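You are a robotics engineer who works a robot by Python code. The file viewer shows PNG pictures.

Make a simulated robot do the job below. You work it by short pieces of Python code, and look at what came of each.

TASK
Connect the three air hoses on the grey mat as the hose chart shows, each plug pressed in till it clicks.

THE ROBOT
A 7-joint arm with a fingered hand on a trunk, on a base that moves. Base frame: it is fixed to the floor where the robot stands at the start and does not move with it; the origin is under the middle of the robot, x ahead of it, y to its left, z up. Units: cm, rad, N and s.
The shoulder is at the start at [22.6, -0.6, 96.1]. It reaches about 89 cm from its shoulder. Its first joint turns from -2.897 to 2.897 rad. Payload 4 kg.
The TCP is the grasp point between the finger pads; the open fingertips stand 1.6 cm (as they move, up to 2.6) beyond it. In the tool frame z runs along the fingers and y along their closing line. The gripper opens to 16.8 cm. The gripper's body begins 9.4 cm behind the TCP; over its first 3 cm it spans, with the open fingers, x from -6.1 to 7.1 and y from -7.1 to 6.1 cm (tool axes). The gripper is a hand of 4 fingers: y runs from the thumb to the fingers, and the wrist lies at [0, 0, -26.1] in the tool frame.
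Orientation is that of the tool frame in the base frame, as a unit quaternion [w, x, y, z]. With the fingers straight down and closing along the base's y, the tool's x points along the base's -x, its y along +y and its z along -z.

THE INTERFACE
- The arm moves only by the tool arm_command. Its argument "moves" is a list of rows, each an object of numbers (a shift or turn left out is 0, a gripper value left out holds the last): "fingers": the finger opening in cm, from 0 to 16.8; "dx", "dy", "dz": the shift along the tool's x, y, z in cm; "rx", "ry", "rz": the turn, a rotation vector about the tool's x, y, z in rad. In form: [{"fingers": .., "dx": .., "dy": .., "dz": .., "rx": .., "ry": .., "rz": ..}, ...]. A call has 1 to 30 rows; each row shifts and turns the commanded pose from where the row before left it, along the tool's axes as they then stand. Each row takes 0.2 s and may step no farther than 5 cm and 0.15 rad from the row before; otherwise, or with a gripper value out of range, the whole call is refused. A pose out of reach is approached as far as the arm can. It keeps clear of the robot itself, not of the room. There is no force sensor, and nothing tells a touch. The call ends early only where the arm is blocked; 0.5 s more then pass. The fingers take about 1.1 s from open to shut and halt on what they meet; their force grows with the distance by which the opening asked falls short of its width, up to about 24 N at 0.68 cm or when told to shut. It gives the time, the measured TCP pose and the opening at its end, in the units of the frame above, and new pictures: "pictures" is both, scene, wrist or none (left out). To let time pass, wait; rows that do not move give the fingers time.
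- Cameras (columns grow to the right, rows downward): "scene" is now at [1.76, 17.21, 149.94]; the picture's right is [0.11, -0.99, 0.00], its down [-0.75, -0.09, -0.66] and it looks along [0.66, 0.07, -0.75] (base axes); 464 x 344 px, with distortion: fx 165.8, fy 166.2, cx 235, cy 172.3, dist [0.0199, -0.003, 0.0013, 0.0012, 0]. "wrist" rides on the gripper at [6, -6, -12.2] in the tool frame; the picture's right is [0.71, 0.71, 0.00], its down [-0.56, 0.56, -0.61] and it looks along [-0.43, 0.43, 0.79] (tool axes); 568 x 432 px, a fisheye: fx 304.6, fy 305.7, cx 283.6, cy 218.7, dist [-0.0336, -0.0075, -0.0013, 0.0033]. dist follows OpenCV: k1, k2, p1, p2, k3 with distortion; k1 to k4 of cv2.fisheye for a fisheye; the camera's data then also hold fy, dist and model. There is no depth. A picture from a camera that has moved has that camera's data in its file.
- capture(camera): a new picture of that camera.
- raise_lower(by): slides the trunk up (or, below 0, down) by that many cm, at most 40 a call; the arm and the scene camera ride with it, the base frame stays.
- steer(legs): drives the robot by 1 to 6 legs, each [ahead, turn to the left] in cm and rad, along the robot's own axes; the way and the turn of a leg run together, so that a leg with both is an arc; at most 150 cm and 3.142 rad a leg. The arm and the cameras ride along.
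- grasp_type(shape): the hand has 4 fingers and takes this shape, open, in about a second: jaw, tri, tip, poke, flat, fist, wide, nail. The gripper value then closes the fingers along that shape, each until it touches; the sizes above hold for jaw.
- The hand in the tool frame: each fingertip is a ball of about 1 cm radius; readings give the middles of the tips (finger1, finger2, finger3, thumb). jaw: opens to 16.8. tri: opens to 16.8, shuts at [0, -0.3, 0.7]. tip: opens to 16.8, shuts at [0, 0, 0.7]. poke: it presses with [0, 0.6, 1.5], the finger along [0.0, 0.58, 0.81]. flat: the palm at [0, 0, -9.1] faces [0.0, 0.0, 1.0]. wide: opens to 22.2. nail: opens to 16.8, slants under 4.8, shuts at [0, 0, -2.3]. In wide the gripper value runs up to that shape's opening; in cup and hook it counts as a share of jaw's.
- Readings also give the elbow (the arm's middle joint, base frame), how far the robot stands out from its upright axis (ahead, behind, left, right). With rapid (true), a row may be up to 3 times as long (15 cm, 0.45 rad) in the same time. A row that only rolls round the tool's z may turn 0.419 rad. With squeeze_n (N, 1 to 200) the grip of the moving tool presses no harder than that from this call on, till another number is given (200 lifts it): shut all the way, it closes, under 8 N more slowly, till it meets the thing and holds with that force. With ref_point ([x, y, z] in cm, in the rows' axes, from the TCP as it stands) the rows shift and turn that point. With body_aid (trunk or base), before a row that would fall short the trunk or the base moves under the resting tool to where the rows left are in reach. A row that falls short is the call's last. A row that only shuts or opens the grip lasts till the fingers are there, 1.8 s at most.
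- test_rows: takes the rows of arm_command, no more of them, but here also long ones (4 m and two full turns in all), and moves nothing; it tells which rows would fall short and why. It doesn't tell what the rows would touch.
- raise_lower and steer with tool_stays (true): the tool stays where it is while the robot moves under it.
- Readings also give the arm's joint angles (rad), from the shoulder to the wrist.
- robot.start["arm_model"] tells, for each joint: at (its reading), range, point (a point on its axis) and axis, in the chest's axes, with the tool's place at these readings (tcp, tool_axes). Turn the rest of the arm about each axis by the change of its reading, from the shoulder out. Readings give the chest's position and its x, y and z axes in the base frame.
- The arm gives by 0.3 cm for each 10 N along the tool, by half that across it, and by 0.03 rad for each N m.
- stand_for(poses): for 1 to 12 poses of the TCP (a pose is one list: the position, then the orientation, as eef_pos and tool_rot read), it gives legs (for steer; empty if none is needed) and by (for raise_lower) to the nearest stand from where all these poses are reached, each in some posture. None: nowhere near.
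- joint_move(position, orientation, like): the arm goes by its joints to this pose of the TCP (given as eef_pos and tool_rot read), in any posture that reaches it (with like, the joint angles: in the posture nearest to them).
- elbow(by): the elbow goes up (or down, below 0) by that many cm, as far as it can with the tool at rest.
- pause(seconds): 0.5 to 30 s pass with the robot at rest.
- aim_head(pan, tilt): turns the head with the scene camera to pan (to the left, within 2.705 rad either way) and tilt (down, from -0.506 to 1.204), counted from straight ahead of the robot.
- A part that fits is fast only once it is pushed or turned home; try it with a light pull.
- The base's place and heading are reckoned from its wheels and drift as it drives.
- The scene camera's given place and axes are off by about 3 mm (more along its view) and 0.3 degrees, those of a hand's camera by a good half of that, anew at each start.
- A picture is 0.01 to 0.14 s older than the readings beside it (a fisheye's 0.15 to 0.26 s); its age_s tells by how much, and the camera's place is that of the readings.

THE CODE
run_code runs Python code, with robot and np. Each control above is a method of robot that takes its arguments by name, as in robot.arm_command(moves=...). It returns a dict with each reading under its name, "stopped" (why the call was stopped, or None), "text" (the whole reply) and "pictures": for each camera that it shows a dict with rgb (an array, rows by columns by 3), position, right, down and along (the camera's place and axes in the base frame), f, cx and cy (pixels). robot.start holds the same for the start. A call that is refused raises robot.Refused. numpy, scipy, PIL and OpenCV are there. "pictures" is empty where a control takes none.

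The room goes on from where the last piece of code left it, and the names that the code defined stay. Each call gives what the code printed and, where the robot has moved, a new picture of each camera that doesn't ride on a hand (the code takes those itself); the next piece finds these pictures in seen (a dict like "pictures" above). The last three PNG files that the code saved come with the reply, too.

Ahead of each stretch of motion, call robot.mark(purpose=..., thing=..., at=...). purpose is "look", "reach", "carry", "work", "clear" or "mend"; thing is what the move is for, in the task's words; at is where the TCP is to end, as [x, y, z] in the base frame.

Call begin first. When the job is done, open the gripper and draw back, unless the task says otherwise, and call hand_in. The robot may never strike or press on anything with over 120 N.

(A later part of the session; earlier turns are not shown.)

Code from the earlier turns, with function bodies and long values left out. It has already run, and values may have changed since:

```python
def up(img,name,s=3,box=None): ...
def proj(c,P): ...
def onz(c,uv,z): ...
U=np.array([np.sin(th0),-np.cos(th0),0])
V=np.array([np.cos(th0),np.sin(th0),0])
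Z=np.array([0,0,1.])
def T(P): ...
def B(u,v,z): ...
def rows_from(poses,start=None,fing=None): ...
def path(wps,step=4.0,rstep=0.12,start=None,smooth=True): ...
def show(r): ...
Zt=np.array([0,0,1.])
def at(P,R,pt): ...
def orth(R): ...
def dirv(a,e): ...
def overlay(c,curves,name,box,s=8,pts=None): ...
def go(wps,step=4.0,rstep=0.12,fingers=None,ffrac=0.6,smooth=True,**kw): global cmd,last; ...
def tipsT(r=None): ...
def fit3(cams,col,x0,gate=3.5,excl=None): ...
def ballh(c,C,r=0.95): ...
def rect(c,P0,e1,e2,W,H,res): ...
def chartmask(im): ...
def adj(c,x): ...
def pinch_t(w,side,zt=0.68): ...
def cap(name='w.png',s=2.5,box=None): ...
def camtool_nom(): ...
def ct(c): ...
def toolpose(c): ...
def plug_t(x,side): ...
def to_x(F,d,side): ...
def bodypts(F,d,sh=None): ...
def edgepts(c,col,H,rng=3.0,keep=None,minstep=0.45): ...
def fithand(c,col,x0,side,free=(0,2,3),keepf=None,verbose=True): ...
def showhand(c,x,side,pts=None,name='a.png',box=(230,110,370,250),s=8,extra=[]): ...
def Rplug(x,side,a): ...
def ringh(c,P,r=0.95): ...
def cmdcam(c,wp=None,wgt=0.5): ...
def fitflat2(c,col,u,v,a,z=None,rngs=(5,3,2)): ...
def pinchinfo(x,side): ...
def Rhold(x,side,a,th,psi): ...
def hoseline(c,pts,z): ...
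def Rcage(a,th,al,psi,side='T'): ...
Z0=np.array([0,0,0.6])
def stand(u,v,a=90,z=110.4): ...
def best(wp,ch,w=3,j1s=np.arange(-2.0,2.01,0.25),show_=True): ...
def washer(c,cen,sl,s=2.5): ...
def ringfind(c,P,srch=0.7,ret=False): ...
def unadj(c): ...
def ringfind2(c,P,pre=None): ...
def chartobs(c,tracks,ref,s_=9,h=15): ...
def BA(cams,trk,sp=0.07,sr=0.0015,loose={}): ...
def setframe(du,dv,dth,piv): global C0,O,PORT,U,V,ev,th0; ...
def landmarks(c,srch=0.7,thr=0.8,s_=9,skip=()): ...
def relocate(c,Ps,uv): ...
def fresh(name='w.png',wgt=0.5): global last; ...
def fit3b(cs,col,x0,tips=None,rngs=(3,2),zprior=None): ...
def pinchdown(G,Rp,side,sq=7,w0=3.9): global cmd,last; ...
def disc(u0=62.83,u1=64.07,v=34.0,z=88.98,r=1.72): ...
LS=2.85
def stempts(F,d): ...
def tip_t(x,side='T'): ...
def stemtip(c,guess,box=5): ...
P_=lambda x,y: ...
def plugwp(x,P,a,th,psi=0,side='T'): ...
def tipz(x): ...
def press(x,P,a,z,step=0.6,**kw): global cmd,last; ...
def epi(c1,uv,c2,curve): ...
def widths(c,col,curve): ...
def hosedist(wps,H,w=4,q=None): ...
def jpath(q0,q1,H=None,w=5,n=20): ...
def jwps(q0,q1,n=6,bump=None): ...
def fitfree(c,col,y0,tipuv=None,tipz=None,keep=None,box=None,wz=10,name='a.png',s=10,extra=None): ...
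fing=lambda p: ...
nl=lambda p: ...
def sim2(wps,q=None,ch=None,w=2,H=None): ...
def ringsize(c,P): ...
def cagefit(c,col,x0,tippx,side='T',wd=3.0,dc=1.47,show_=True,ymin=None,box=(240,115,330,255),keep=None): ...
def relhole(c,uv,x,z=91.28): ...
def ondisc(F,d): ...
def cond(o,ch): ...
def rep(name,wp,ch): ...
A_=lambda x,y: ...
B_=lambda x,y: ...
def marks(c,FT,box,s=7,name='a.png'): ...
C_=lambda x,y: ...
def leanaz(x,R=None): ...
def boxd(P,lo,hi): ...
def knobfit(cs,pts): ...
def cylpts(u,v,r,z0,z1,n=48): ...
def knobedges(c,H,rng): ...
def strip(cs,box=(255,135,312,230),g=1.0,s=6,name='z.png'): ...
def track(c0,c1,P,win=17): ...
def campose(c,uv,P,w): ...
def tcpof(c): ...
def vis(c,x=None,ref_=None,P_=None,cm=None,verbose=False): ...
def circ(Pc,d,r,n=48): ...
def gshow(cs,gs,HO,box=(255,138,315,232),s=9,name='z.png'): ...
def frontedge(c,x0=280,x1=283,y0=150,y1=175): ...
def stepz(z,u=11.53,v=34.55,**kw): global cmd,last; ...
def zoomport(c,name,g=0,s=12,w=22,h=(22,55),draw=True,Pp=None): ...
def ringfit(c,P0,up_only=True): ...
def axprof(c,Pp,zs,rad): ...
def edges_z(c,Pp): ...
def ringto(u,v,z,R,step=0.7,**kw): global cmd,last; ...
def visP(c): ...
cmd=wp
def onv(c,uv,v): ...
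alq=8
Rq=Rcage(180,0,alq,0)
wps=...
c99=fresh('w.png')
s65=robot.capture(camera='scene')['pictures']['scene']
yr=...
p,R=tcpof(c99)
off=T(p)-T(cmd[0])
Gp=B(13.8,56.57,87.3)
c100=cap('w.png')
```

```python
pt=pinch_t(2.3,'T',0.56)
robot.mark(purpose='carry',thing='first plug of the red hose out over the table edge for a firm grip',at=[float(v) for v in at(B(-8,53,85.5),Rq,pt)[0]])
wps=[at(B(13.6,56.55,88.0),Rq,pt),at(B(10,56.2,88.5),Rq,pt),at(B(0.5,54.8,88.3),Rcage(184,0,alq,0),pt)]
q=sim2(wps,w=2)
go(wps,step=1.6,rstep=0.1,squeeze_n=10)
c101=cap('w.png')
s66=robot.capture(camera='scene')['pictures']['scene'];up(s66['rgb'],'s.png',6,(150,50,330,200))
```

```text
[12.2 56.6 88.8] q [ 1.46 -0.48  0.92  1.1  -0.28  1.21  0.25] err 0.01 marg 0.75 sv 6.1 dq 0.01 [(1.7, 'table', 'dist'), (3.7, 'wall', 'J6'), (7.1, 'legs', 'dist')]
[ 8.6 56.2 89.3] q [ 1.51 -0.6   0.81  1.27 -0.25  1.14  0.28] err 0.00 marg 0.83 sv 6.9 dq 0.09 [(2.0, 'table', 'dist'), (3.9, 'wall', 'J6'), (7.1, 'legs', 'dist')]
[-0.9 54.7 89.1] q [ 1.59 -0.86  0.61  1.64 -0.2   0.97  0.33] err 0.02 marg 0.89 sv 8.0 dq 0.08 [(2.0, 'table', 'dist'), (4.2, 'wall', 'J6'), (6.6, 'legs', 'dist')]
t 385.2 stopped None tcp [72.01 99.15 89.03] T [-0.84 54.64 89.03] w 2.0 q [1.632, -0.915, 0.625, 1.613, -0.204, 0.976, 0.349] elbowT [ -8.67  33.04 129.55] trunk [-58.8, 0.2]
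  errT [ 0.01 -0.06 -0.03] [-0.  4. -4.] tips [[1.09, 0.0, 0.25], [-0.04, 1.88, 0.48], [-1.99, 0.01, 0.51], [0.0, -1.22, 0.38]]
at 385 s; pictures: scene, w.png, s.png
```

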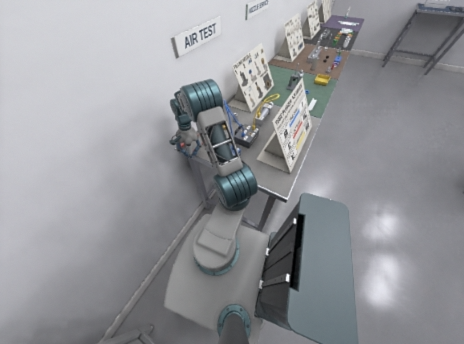

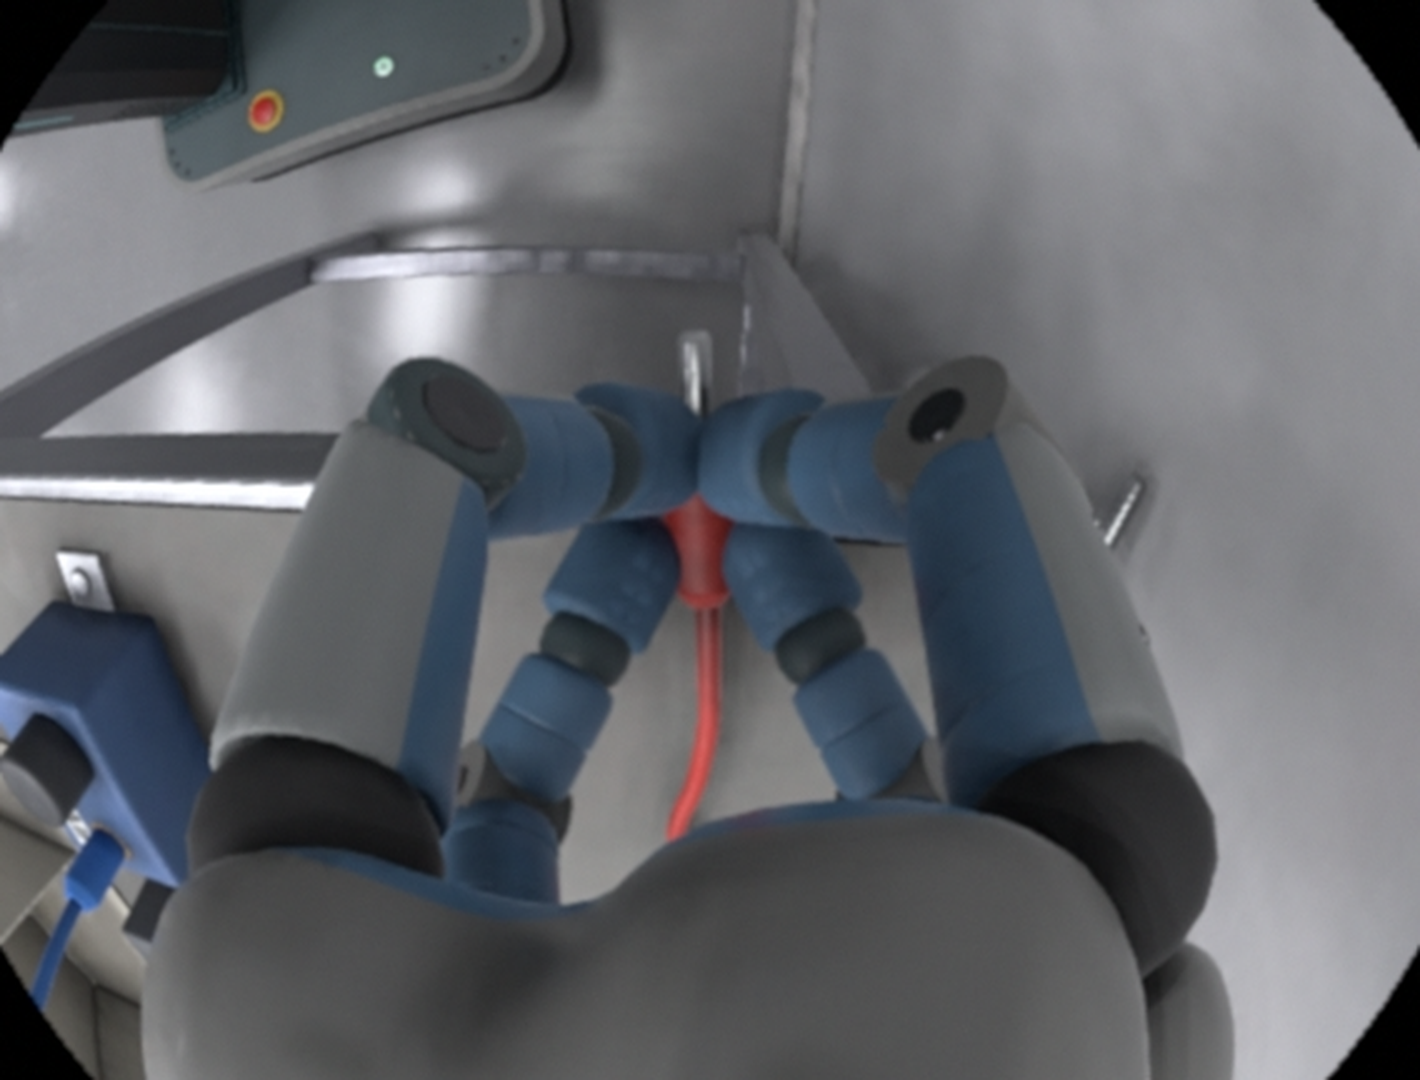

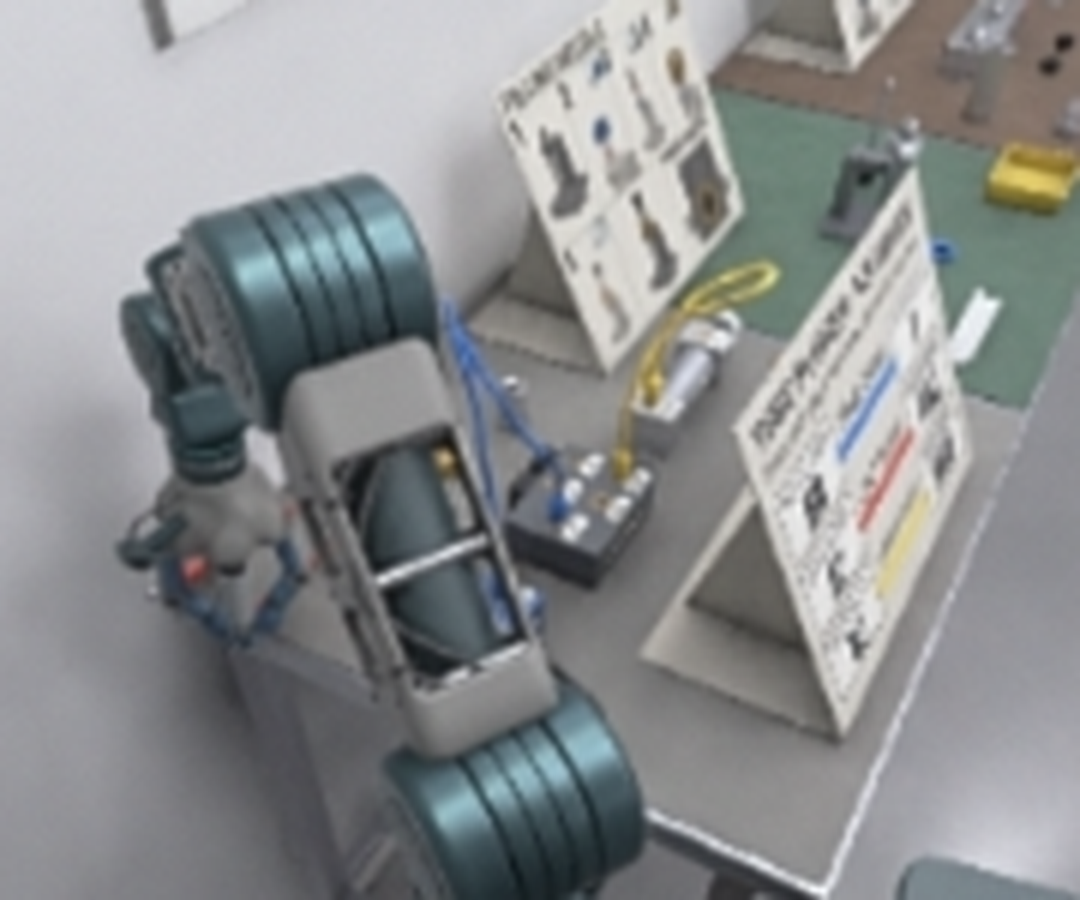

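```python
print('plug2 tip',T(onz(c101,np.array([456,191.]),87.1)),T(onz(c101,np.array([444,216.]),87.2)),'body',T(onz(s66,np.array([150+193/6,50+570/6]),87.26)))
wps=[at(B(-0.3,50.5,88.2),Rcage(192,0,alq,0),pt),at(B(-3.4,46.5,87.5),Rcage(200,5,alq,0),pt)]
q=sim2(wps,w=2)
for tilt in (15,25,32):
    sim2([at(B(-3.6,46.4,85.3),Rcage(200,56-tilt,56,0),Z0)],q=q,w=3)
robot.mark(purpose='carry',thing='first plug of the red hose out over the table edge for a firm grip',at=[float(v) for v in wps[-1][0]])
go(wps,step=1.5,rstep=0.08)
c102=cap('w.png')
s67=robot.capture(camera='scene')['pictures']['scene'];up(s67['rgb'],'s.png',6,(150,50,330,200))
```

```text
plug2 tip [-1.65 65.29 87.1 ] [ 0.1  64.89 87.2 ] body [ 3.13 63.59 87.26]
[-1.6 50.2 89. ] q [ 1.73 -1.01  0.55  1.75 -0.17  0.93  0.17] err 0.02 marg 0.81 sv 10.5 dq 0.06 [(1.9, 'table', 'dist'), (6.3, 'wall', 'J6'), (7.0, 'legs', 'dist')]
[-4.7 46.  88.1] q [ 1.83 -1.22  0.41  2.   -0.05  0.76  0.05] err 0.00 marg 0.56 sv 11.5 dq 0.09 [(1.7, 'table', 'dist'), (5.6, 'reg', 'prox'), (9.0, 'legs', 'dist')]
[-3.5 46.5 85.9] q [ 1.78 -1.    0.61  1.8  -0.26  0.93  0.03] err 0.02 marg 0.58 sv 11.4 dq 0.06 [(-1.0, 'table', 'dist'), (5.3, 'reg', 'prox'), (8.3, 'legs', 'prox')]
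[-3.4 46.5 85.8] q [ 1.7  -0.81  0.74  1.65 -0.47  1.09  0.11] err 0.02 marg 0.58 sv 9.5 dq 0.07 [(-1.1, 'table', 'dist'), (5.3, 'reg', 'prox'), (7.3, 'legs', 'prox')]
[-3.3 46.5 85.8] q [ 1.61 -0.63  0.84  1.54 -0.65  1.2   0.2 ] err 0.00 marg 0.58 sv 7.5 dq 0.09 [(-1.1, 'table', 'dist'), (5.3, 'reg', 'prox'), (6.6, 'legs', 'prox')]
t 387.4 stopped None tcp [62.45 99.08 88.2 ] T [-4.6  45.86 88.2 ] w 2.11 q [1.806, -1.19, 0.396, 2.021, -0.051, 0.761, 0.042] elbowT [-11.94  26.56 133.23] trunk [-58.8, 0.2]
  errT [ 0.13 -0.16  0.06] [ 1. -1. -1.] tips [[1.09, 0.0, 0.25], [-0.04, 1.88, 0.48], [-1.99, 0.01, 0.51], [0.01, -1.22, 0.4]]
at 388 s; pictures: scene, w.png, s.png
```

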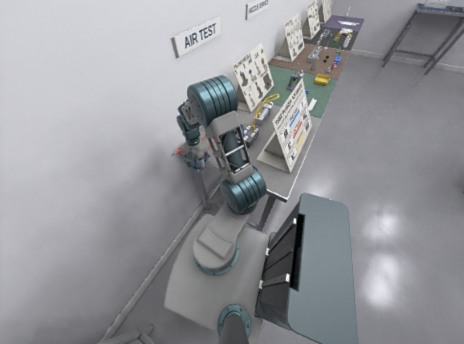

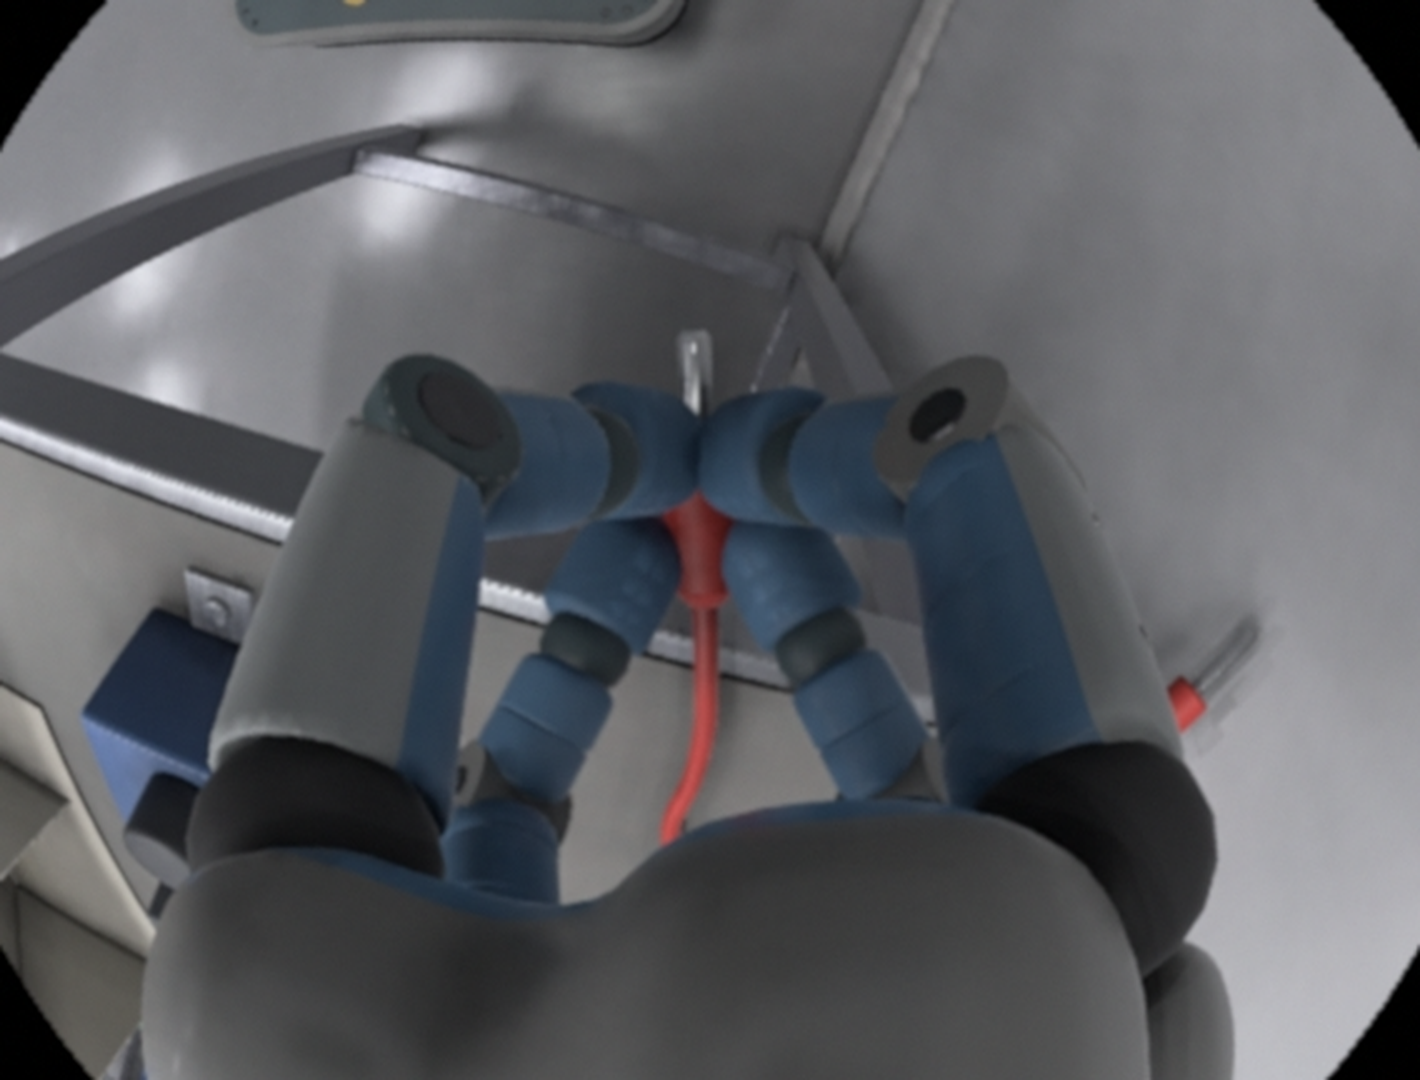

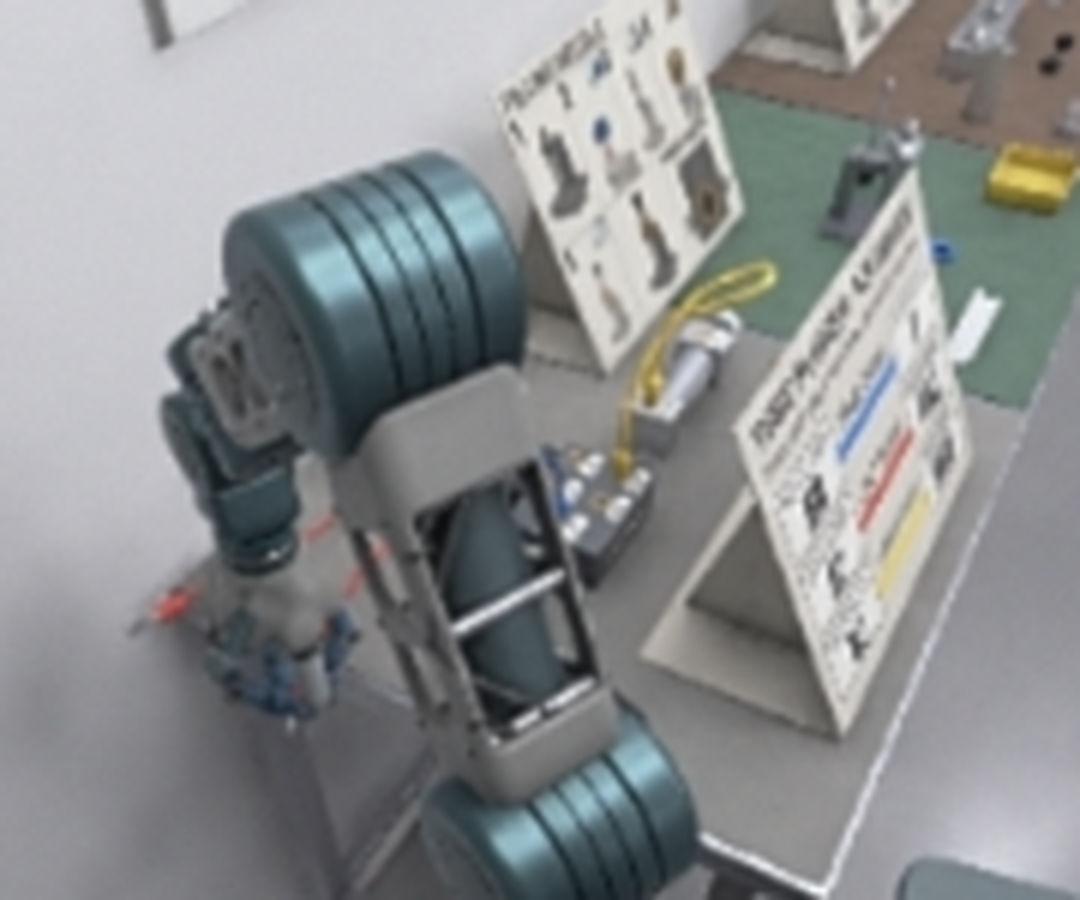

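```python
print('edge',[T(onz(c102,np.array(p,float),86.3)) for p in [(200,239),(272,261),(300,268),(60,193)]],'mat',[T(onz(c102,np.array(p,float),86.5)) for p in [(200,245),(272,266),(300,273)]])
print('plug2',T(onz(c102,np.array([475,281.]),87.0)),T(onz(c102,np.array([502,249.]),86.9)),T(onz(s67,np.array([150+172/6,50+605/6]),87.0)))
wp=at(B(-3.6,46.45,86.6),Rcage(197,3,alq,0),pt)
sim2([wp],w=3.4)
robot.mark(purpose='reach',thing='first plug of the red hose: change the pinch for a grip all round',at=[float(v) for v in at(B(-4,46.3,85.8),Rcage(197,20,40,0),Z0)[0]])
last=robot.arm_command(moves=rows_from(path([wp],0.6,0.05,start=cmd),start=cmd)+[{'fingers':3.5}],squeeze_n=200);cmd=wp
show(last);print(last['fingertips'])
c103=fresh('w.png')
s68=robot.capture(camera='scene')['pictures']['scene'];up(s68['rgb'],'s.png',10,(160,120,250,190))
```

```text
edge [array([ 0.62, 42.19, 86.3 ]), array([ 0.76, 46.98, 86.3 ]), array([ 0.73, 48.9 , 86.3 ]), array([ 0.6 , 31.48, 86.3 ])] mat [array([ 0.92, 42.29, 86.5 ]), array([ 1.  , 47.07, 86.5 ]), array([ 0.98, 49.  , 86.5 ])]
plug2 [-2.58 62.72 87.  ] [-6.   62.97 86.9 ] [-1.21 62.57 87.  ]
[-4.9 46.  87.3] q [ 1.8  -1.16  0.43  2.01 -0.09  0.76  0.1 ] err 0.01 marg 0.55 sv 12.4 dq 0.03 [(1.1, 'table', 'dist'), (5.1, 'reg', 'prox'), (11.0, 'legs', 'dist')]
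t 389.1 stopped None tcp [62.32 99.31 87.26] T [-4.87 45.83 87.26] w 3.39 q [1.798, -1.159, 0.431, 2.009, -0.087, 0.759, 0.098] elbowT [-11.34  27.21 132.83] trunk [-58.8, 0.2]
[[2.65, -0.06, 0.64], [-0.01, 2.64, 0.72], [-2.57, 0.06, 0.71], [0.0, -2.67, 0.71]]
at 390 s; pictures: scene, w.png, s.png
```

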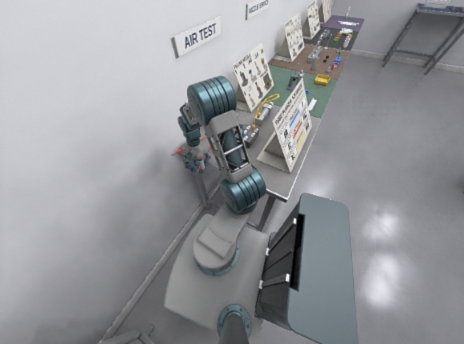

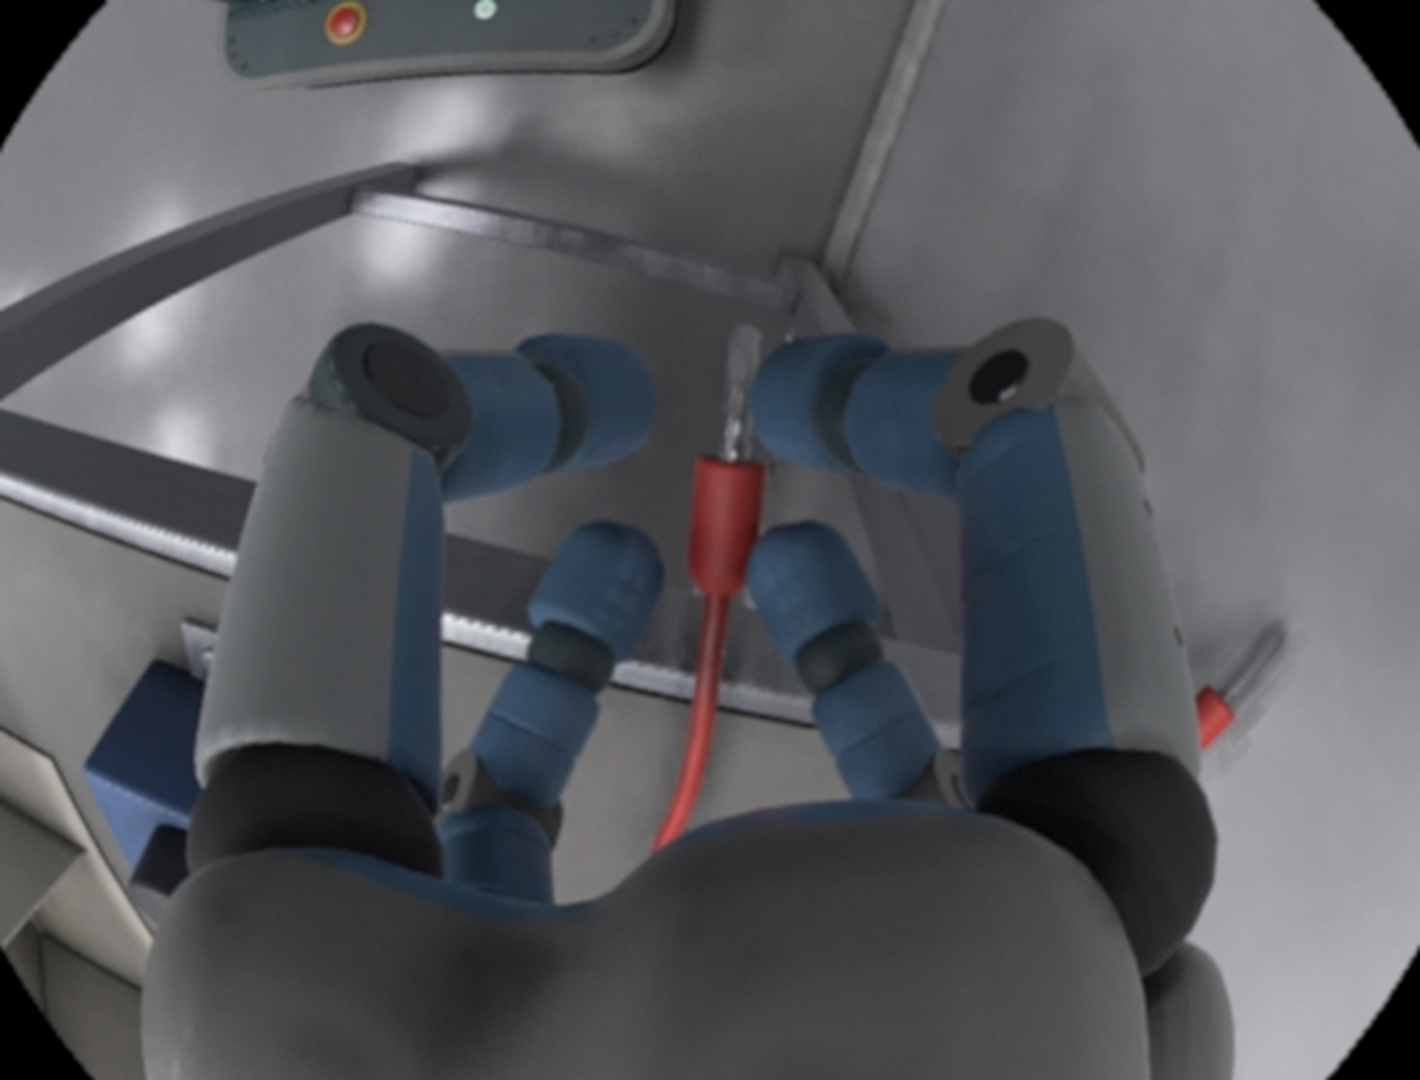

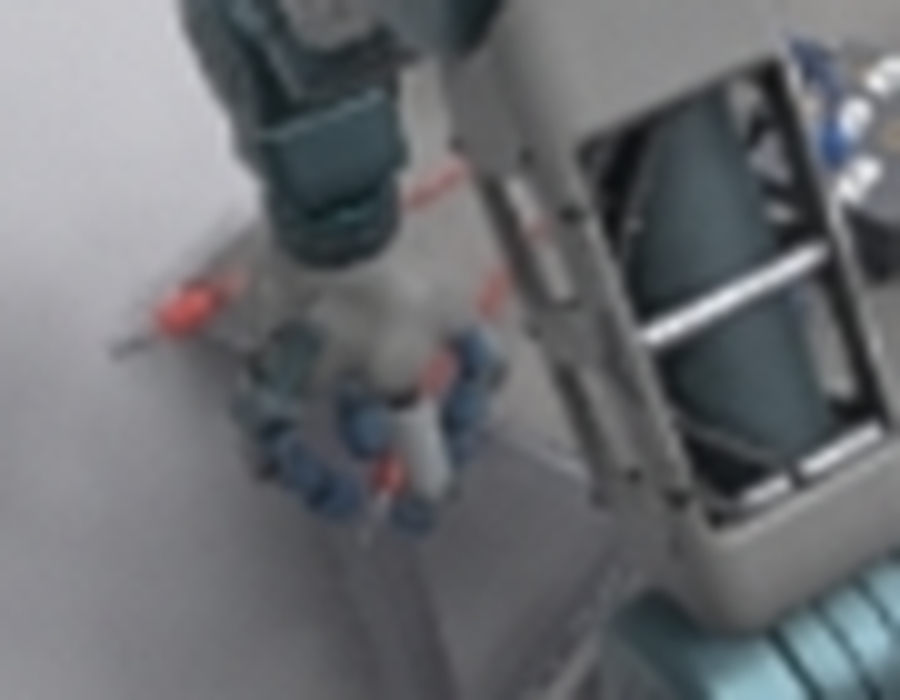

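```python
up(np.clip(c103['rgb']*1.5,0,255).astype(np.uint8),'z.png',9,(255,120,330,260))
sc=np.array([160+388/10,120+478/10])-0.5
y1=fitfree(c103,'r',[-5.0,46.6,85.2,191,24],tipuv=np.array([298.0,129.5]),keep=lambda p:not(p[0]>296 and p[1]>210) and not (283<p[0]<300 and p[1]<190),box=(255,120,330,260),s=9)
F,d=B(*y1[:3]),dirv(y1[3],-y1[4]);print((proj(s68,F-1.4*d)+.5-[160,120])*10,(proj(s68,F+LS*d)+.5-[160,120])*10)
print('axis at edge',T(F-d*((0.8-y1[0])/(-d@U))))
```

```text
plug [ -5.21  46.42  85.39 190.88  15.62] tip [-7.9  45.91 84.62] rear [-2.42 46.96 86.18] res 0.33 100
[397.94 469.51] [367.91 541.92]
axis at edge [ 0.8  47.58 87.1 ]
at 390 s; pictures: z.png, a.png
```

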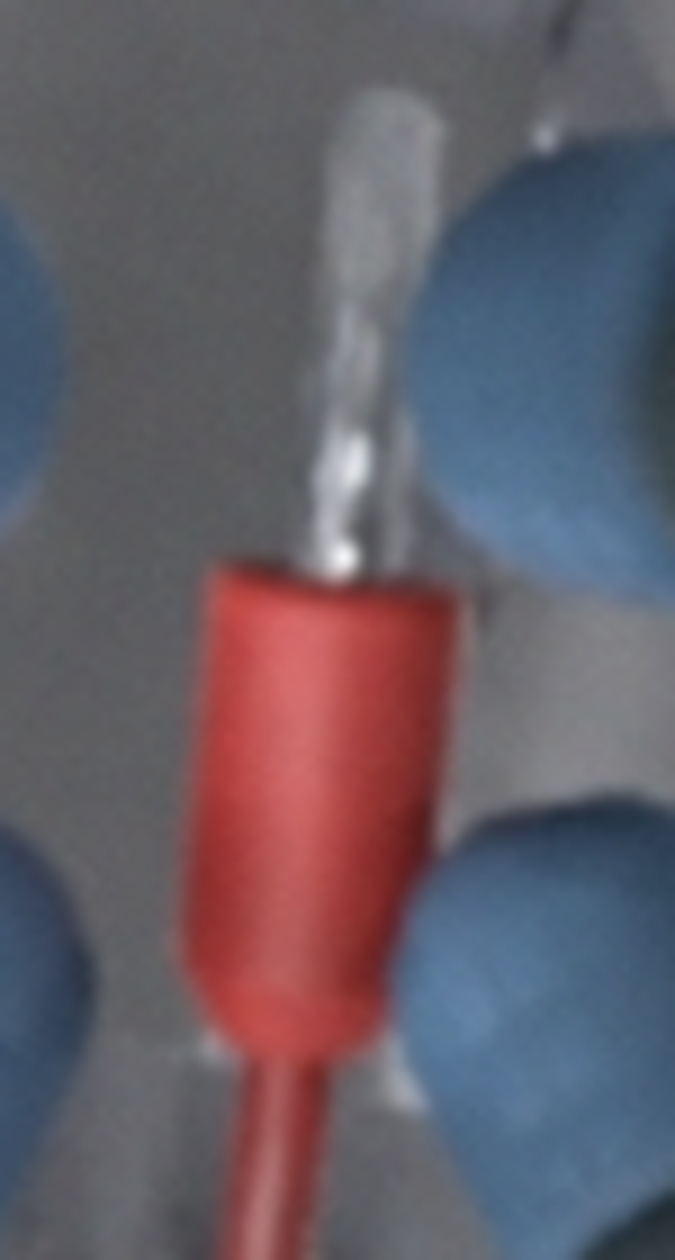

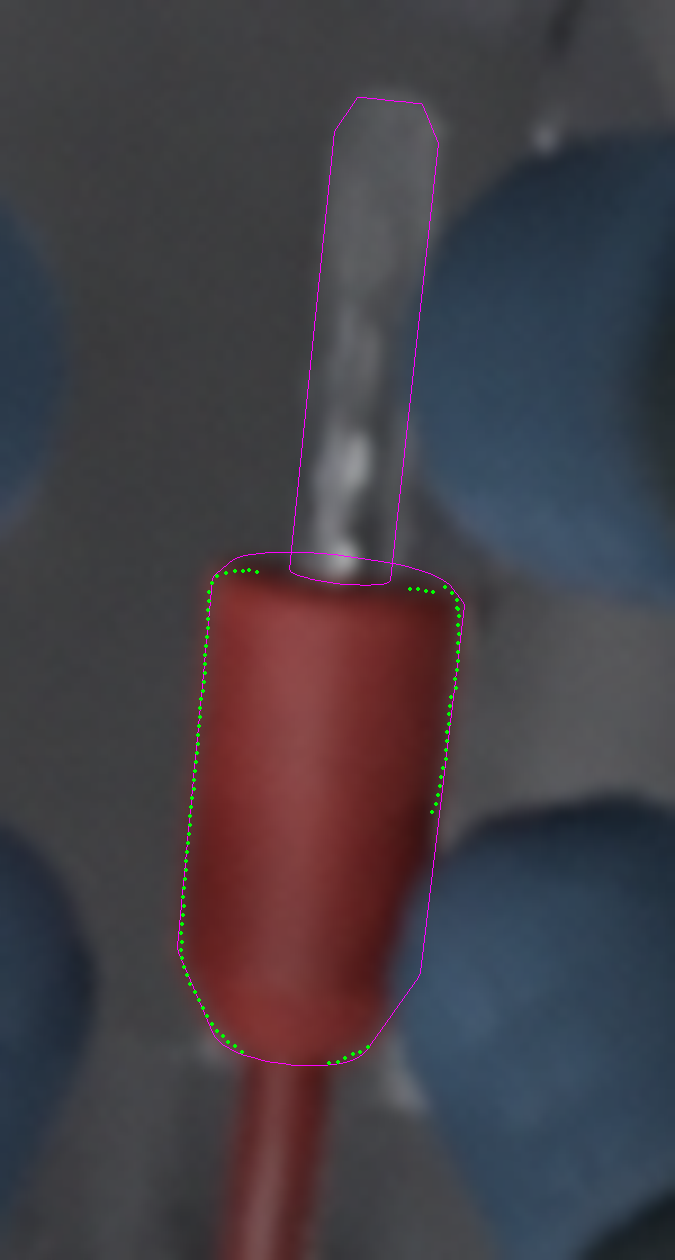

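```python
def fingerpts(wp,w):
    p,R=wp;o=[]
    for d in np.array([[0,1,0],[-1,0,0.]]):
        K=p+R@(min(7.8,5.2+0.25*w)*d-4.5*Zt);tp=p+R@((w/2+.95)*d+0.65*Zt)
        o.append(np.array([T(tp+(K-tp)*t) for t in np.linspace(0,1,15)]))
    return o
def edgeclear(wp,w):
    out=[]
    for f in fingerpts(wp,w):
        d1=np.hypot(np.maximum(0.7-f[:,0],0),np.maximum(f[:,2]-86.25,0));d2=np.hypot(np.maximum(1.0-f[:,0],0),np.maximum(f[:,2]-86.5,0))
        out.append(round(float((np.minimum(d1,d2)-1.1).min()),2))
    return out
F1,d1=B(*y1[:3]),dirv(y1[3],-17)
for s_b in (1.3,1.55):
  for al_ in (35,40,45,50,56):
    for dz in (0,0.3):
        wp=at(F1-s_b*d1+dz*Z,Rcage(188,17,al_,0),Z0);print(s_b,al_,dz,[edgeclear(wp,w) for w in (3.0,1.7)])
# check the finger model against the picture
f=fingerpts(tcpof(c103),3.4);overlay(c103,[],'z.png',(170,170,400,350),5,pts=[proj(c103,B(*q)) for ff in f for q in ff]);
```

```text
1.3 35 0 [[0.72, 0.12], [0.98, 0.44]]
1.3 35 0.3 [[0.91, 0.32], [1.19, 0.67]]
1.3 40 0 [[0.38, -0.2], [0.63, 0.13]]
1.3 40 0.3 [[0.59, 0.04], [0.86, 0.35]]
1.3 45 0 [[-0.0, -0.53], [0.25, -0.26]]
1.3 45 0.3 [[0.24, -0.31], [0.48, 0.01]]
1.3 50 0 [[-0.42, -0.91], [-0.19, -0.63]]
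1.3 50 0.3 [[-0.17, -0.63], [0.07, -0.37]]
1.3 56 0 [[-0.91, -1.1], [-0.7, -1.03]]
1.3 56 0.3 [[-0.7, -1.09], [-0.46, -0.8]]
1.55 35 0 [[0.58, -0.0], [0.86, 0.35]]
1.55 35 0.3 [[0.79, 0.23], [1.06, 0.56]]
1.55 40 0 [[0.26, -0.28], [0.53, 0.02]]
1.55 40 0.3 [[0.48, -0.06], [0.75, 0.28]]
1.55 45 0 [[-0.07, -0.63], [0.16, -0.31]]
1.55 45 0.3 [[0.14, -0.36], [0.4, -0.07]]
1.55 50 0 [[-0.49, -0.95], [-0.24, -0.66]]
1.55 50 0.3 [[-0.24, -0.72], [0.0, -0.4]]
1.55 56 0 [[-0.97, -1.1], [-0.77, -1.1]]
1.55 56 0.3 [[-0.72, -1.02], [-0.48, -0.82]]
at 390 s; pictures: z.png
```

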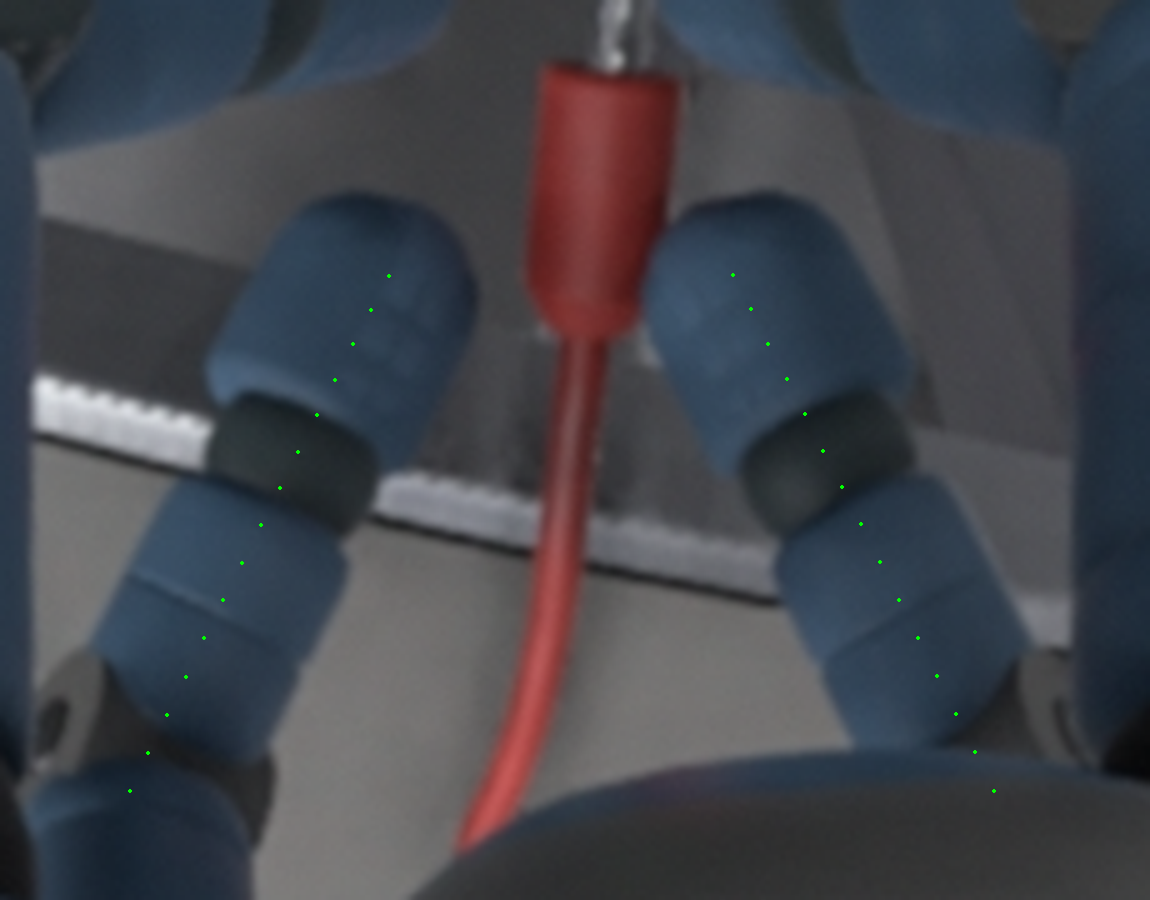

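```python
p,R=tcpof(c103);off=p-cmd[0];print(T(p)-T(cmd[0]))
Rg=Rcage(186,17,41,0);G=F1-1.45*d1+0.22*Z+0.1*V-off
wp=at(G,Rg,Z0);print(edgeclear((wp[0]+off,wp[1]),3.2),edgeclear((wp[0]+off,wp[1]),1.7))
mid=at(F1-0.3*d1+0.9*Z+0.1*V-off,Rcage(191,17,29,0),Z0)
sim2([mid,wp],w=3.3)
go([mid,wp],step=0.8,rstep=0.07)
c104=fresh('w.png')
up(np.clip(c104['rgb']*1.5,0,255).astype(np.uint8),'z.png',8,(225,110,345,260))
```

```text
[ 0.03 -0.13 -0.01]
[0.28, -0.13] [0.59, 0.21]
[-4.8 46.7 87. ] q [ 1.77 -1.04  0.52  1.91 -0.23  0.85  0.21] err 0.01 marg 0.57 sv 11.8 dq 0.05 [(0.8, 'table', 'dist'), (5.0, 'reg', 'prox'), (9.7, 'legs', 'prox')]
[-3.6 46.9 86.6] q [ 1.72 -0.8   0.68  1.73 -0.51  0.99  0.33] err 0.00 marg 0.68 sv 9.9 dq 0.07 [(-0.4, 'table', 'dist'), (4.5, 'reg', 'prox'), (8.1, 'legs', 'prox')]
t 391.5 stopped None tcp [63.73 98.57 86.64] T [-3.62 46.82 86.64] w 3.4 q [1.731, -0.808, 0.674, 1.724, -0.522, 1.002, 0.346] elbowT [ -4.58  29.73 128.69] trunk [-58.8, 0.2]
  errT [ 0.01 -0.12  0.05] [-2. -0.  3.] tips [[2.65, -0.06, 0.64], [-0.03, 2.65, 0.64], [-2.37, -0.02, 0.63], [0.07, -2.76, 0.72]]
at 392 s; pictures: scene, w.png, z.png
```

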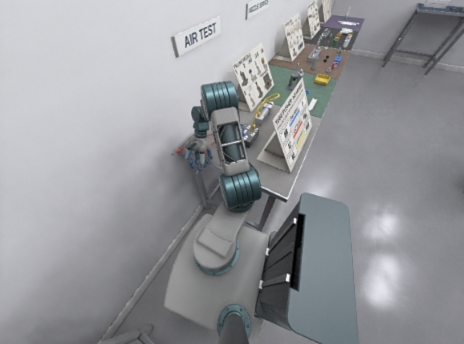

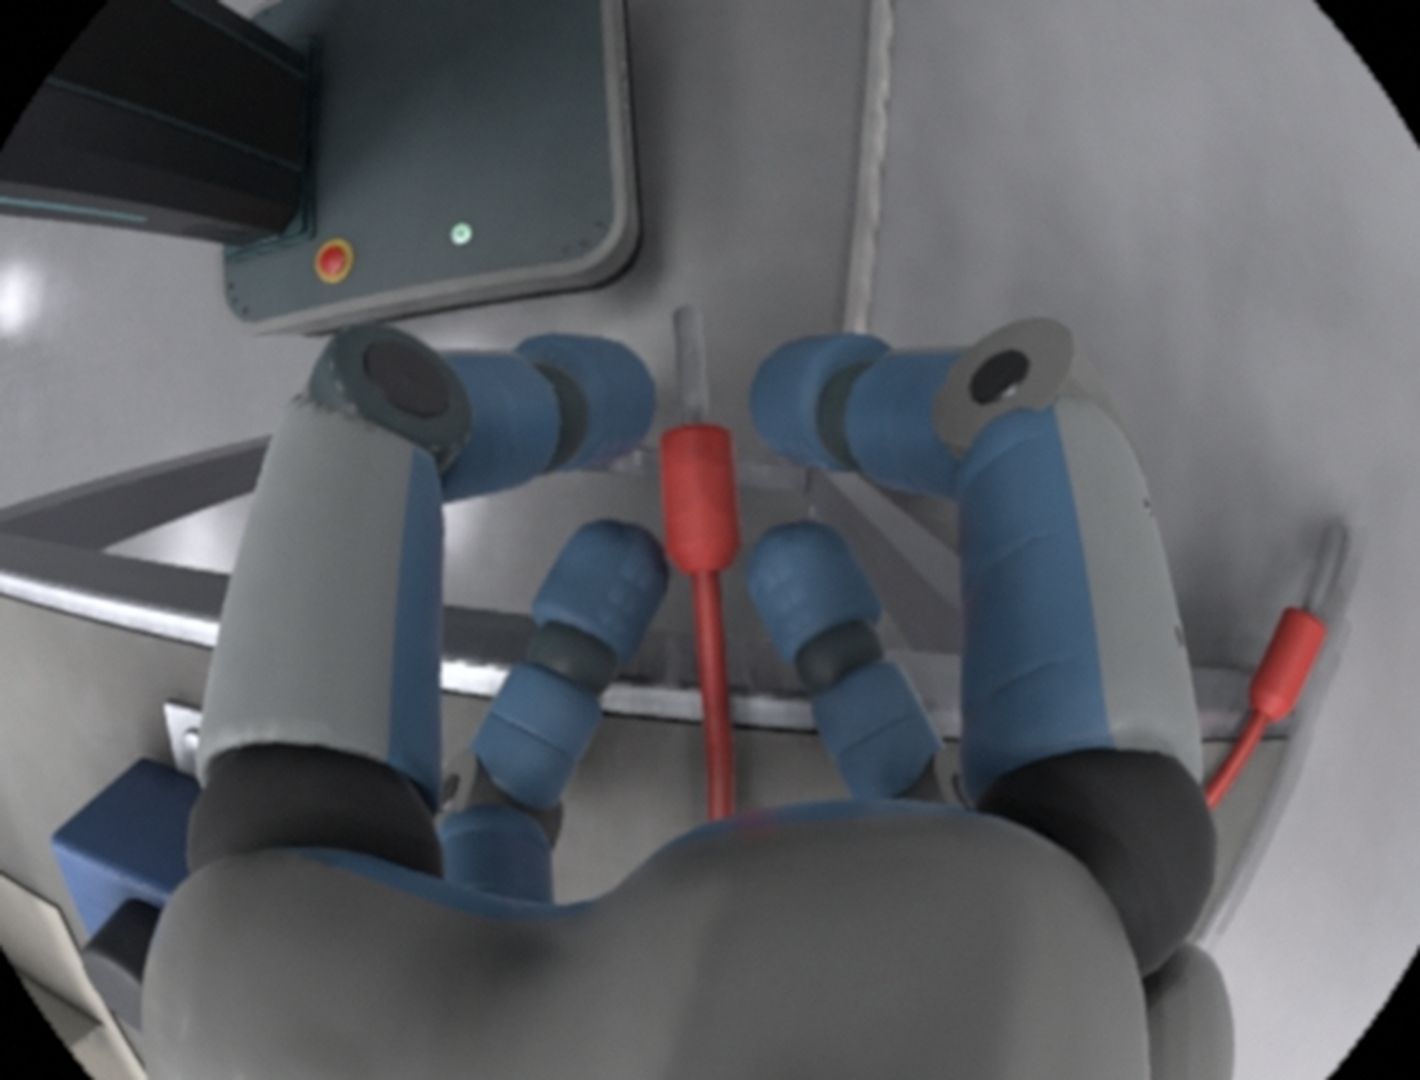

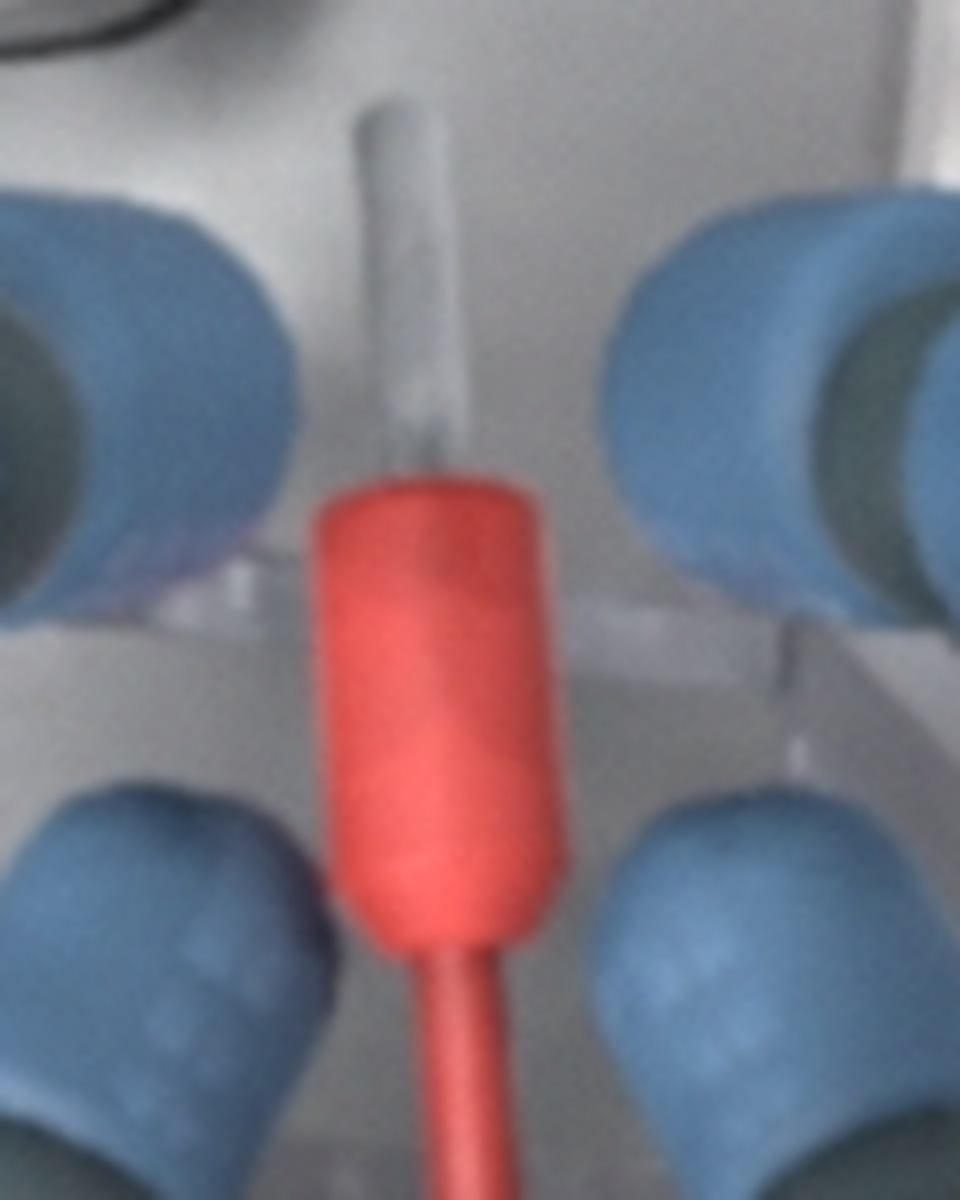

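```python
y2=fitfree(c104,'r',[y1[0],y1[1],y1[2],191,17],tipuv=np.array([274.8,122.8]),keep=lambda p:not (273<p[0]<285 and p[1]<175),box=(240,110,320,250),s=8)
p,R=tcpof(c104)
for y_ in (y1,y2):
    F,d=B(*y_[:3]),dirv(y_[3],-y_[4]);x_=to_x(R.T@(F-p),R.T@d,'T');Ft,dt=plug_t(x_,'T')
    o=Z0-Ft;print('x',x_,'ring behind front %.2f'%(-o@dt),'off axis',np.array([U,V,Z])@(R@(o-dt*(o@dt))))
F,d=B(*y1[:3]),dirv(y1[3],-y1[4]);print('first fit seen from here',proj(c104,F),proj(c104,F-2.95*d),proj(c104,F+LS*d))
F,d=B(*y2[:3]),dirv(y2[3],-y2[4]);print('second fit',proj(c104,F),proj(c104,F-2.95*d),proj(c104,F+LS*d))
```

```text
plug [ -4.95  46.55  85.12 189.78  18.01] tip [-7.62 46.09 84.24] rear [-2.19 47.03 86.03] res 0.13 140
x [ 0.97 -0.29  1.82 39.59 -4.61] ring behind front 1.54 off axis [-0.12  0.16  0.31]
x [ 0.61 -0.2   1.95 41.96 -3.51] ring behind front 1.37 off axis [-0.2   0.09  0.56]
first fit seen from here [275.76 167.8 ] [280.39 224.59] [271.7  116.95]
second fit [277.75 172.44] [281.24 228.26] [274.72 122.8 ]
at 392 s; pictures: a.png
```

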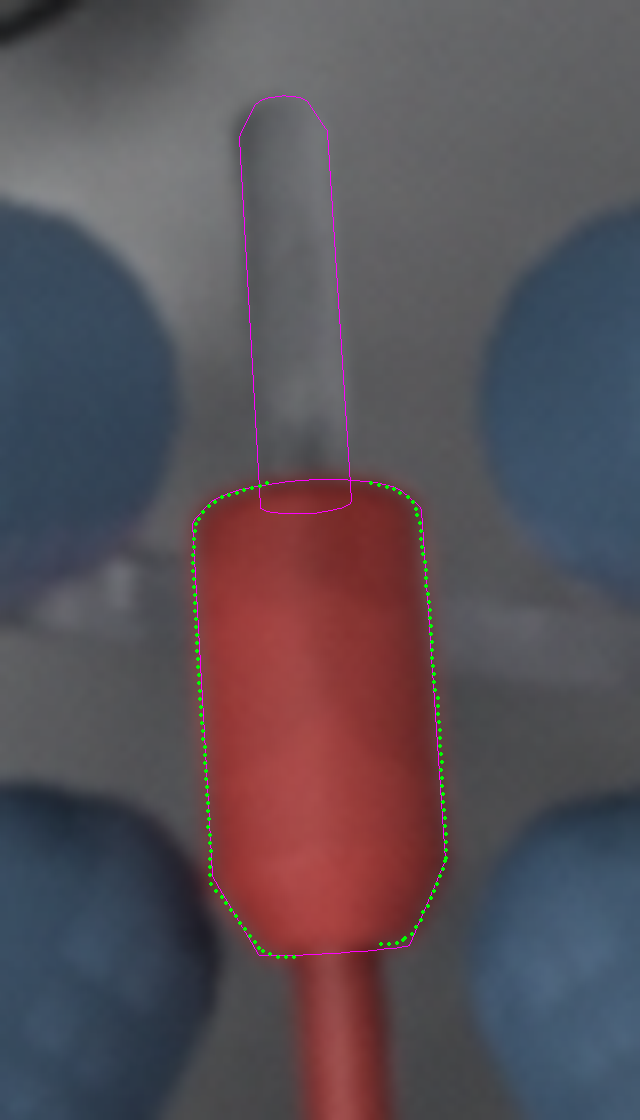

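```python
F2,d2=B(*y2[:3]),dirv(y2[3],-y2[4]);F2=0.7*F2+0.3*F1
off=p-cmd[0]
Rg=Rcage(183,18,41,0);G=F2-1.25*d2+0.1*Z-off
wp=at(G,Rg,Z0);print(T(wp[0])-T(cmd[0]),[edgeclear((wp[0]+off,wp[1]),w) for w in (3.0,2.4,1.7)])
r=rows_from(path([wp],0.3,0.04,start=cmd),start=cmd);print(len(r));r[-1]['fingers']=2.8
last=robot.arm_command(moves=r+[{'fingers':0}],squeeze_n=8);cmd=wp
show(last);print(last['fingertips'])
c105=fresh('w.png')
up(np.clip(c105['rgb']*1.5,0,255).astype(np.uint8),'z.png',8,(225,110,345,260))
```

```text
[ 0.01 -0.16 -0.42] [[0.02, -0.19], [0.15, -0.04], [0.3, 0.11]]
2
t 393.6 stopped None tcp [63.65 98.42 86.17] T [-3.52 46.69 86.17] w 2.69 q [1.745, -0.819, 0.661, 1.761, -0.497, 0.953, 0.37] elbowT [ -4.67  29.34 128.73] trunk [-58.8, 0.2]
[[1.57, -0.03, 0.32], [0.04, 1.56, 0.4], [-1.63, -0.01, 0.4], [0.04, -1.81, 0.45]]
at 394 s; pictures: scene, w.png, z.png
```

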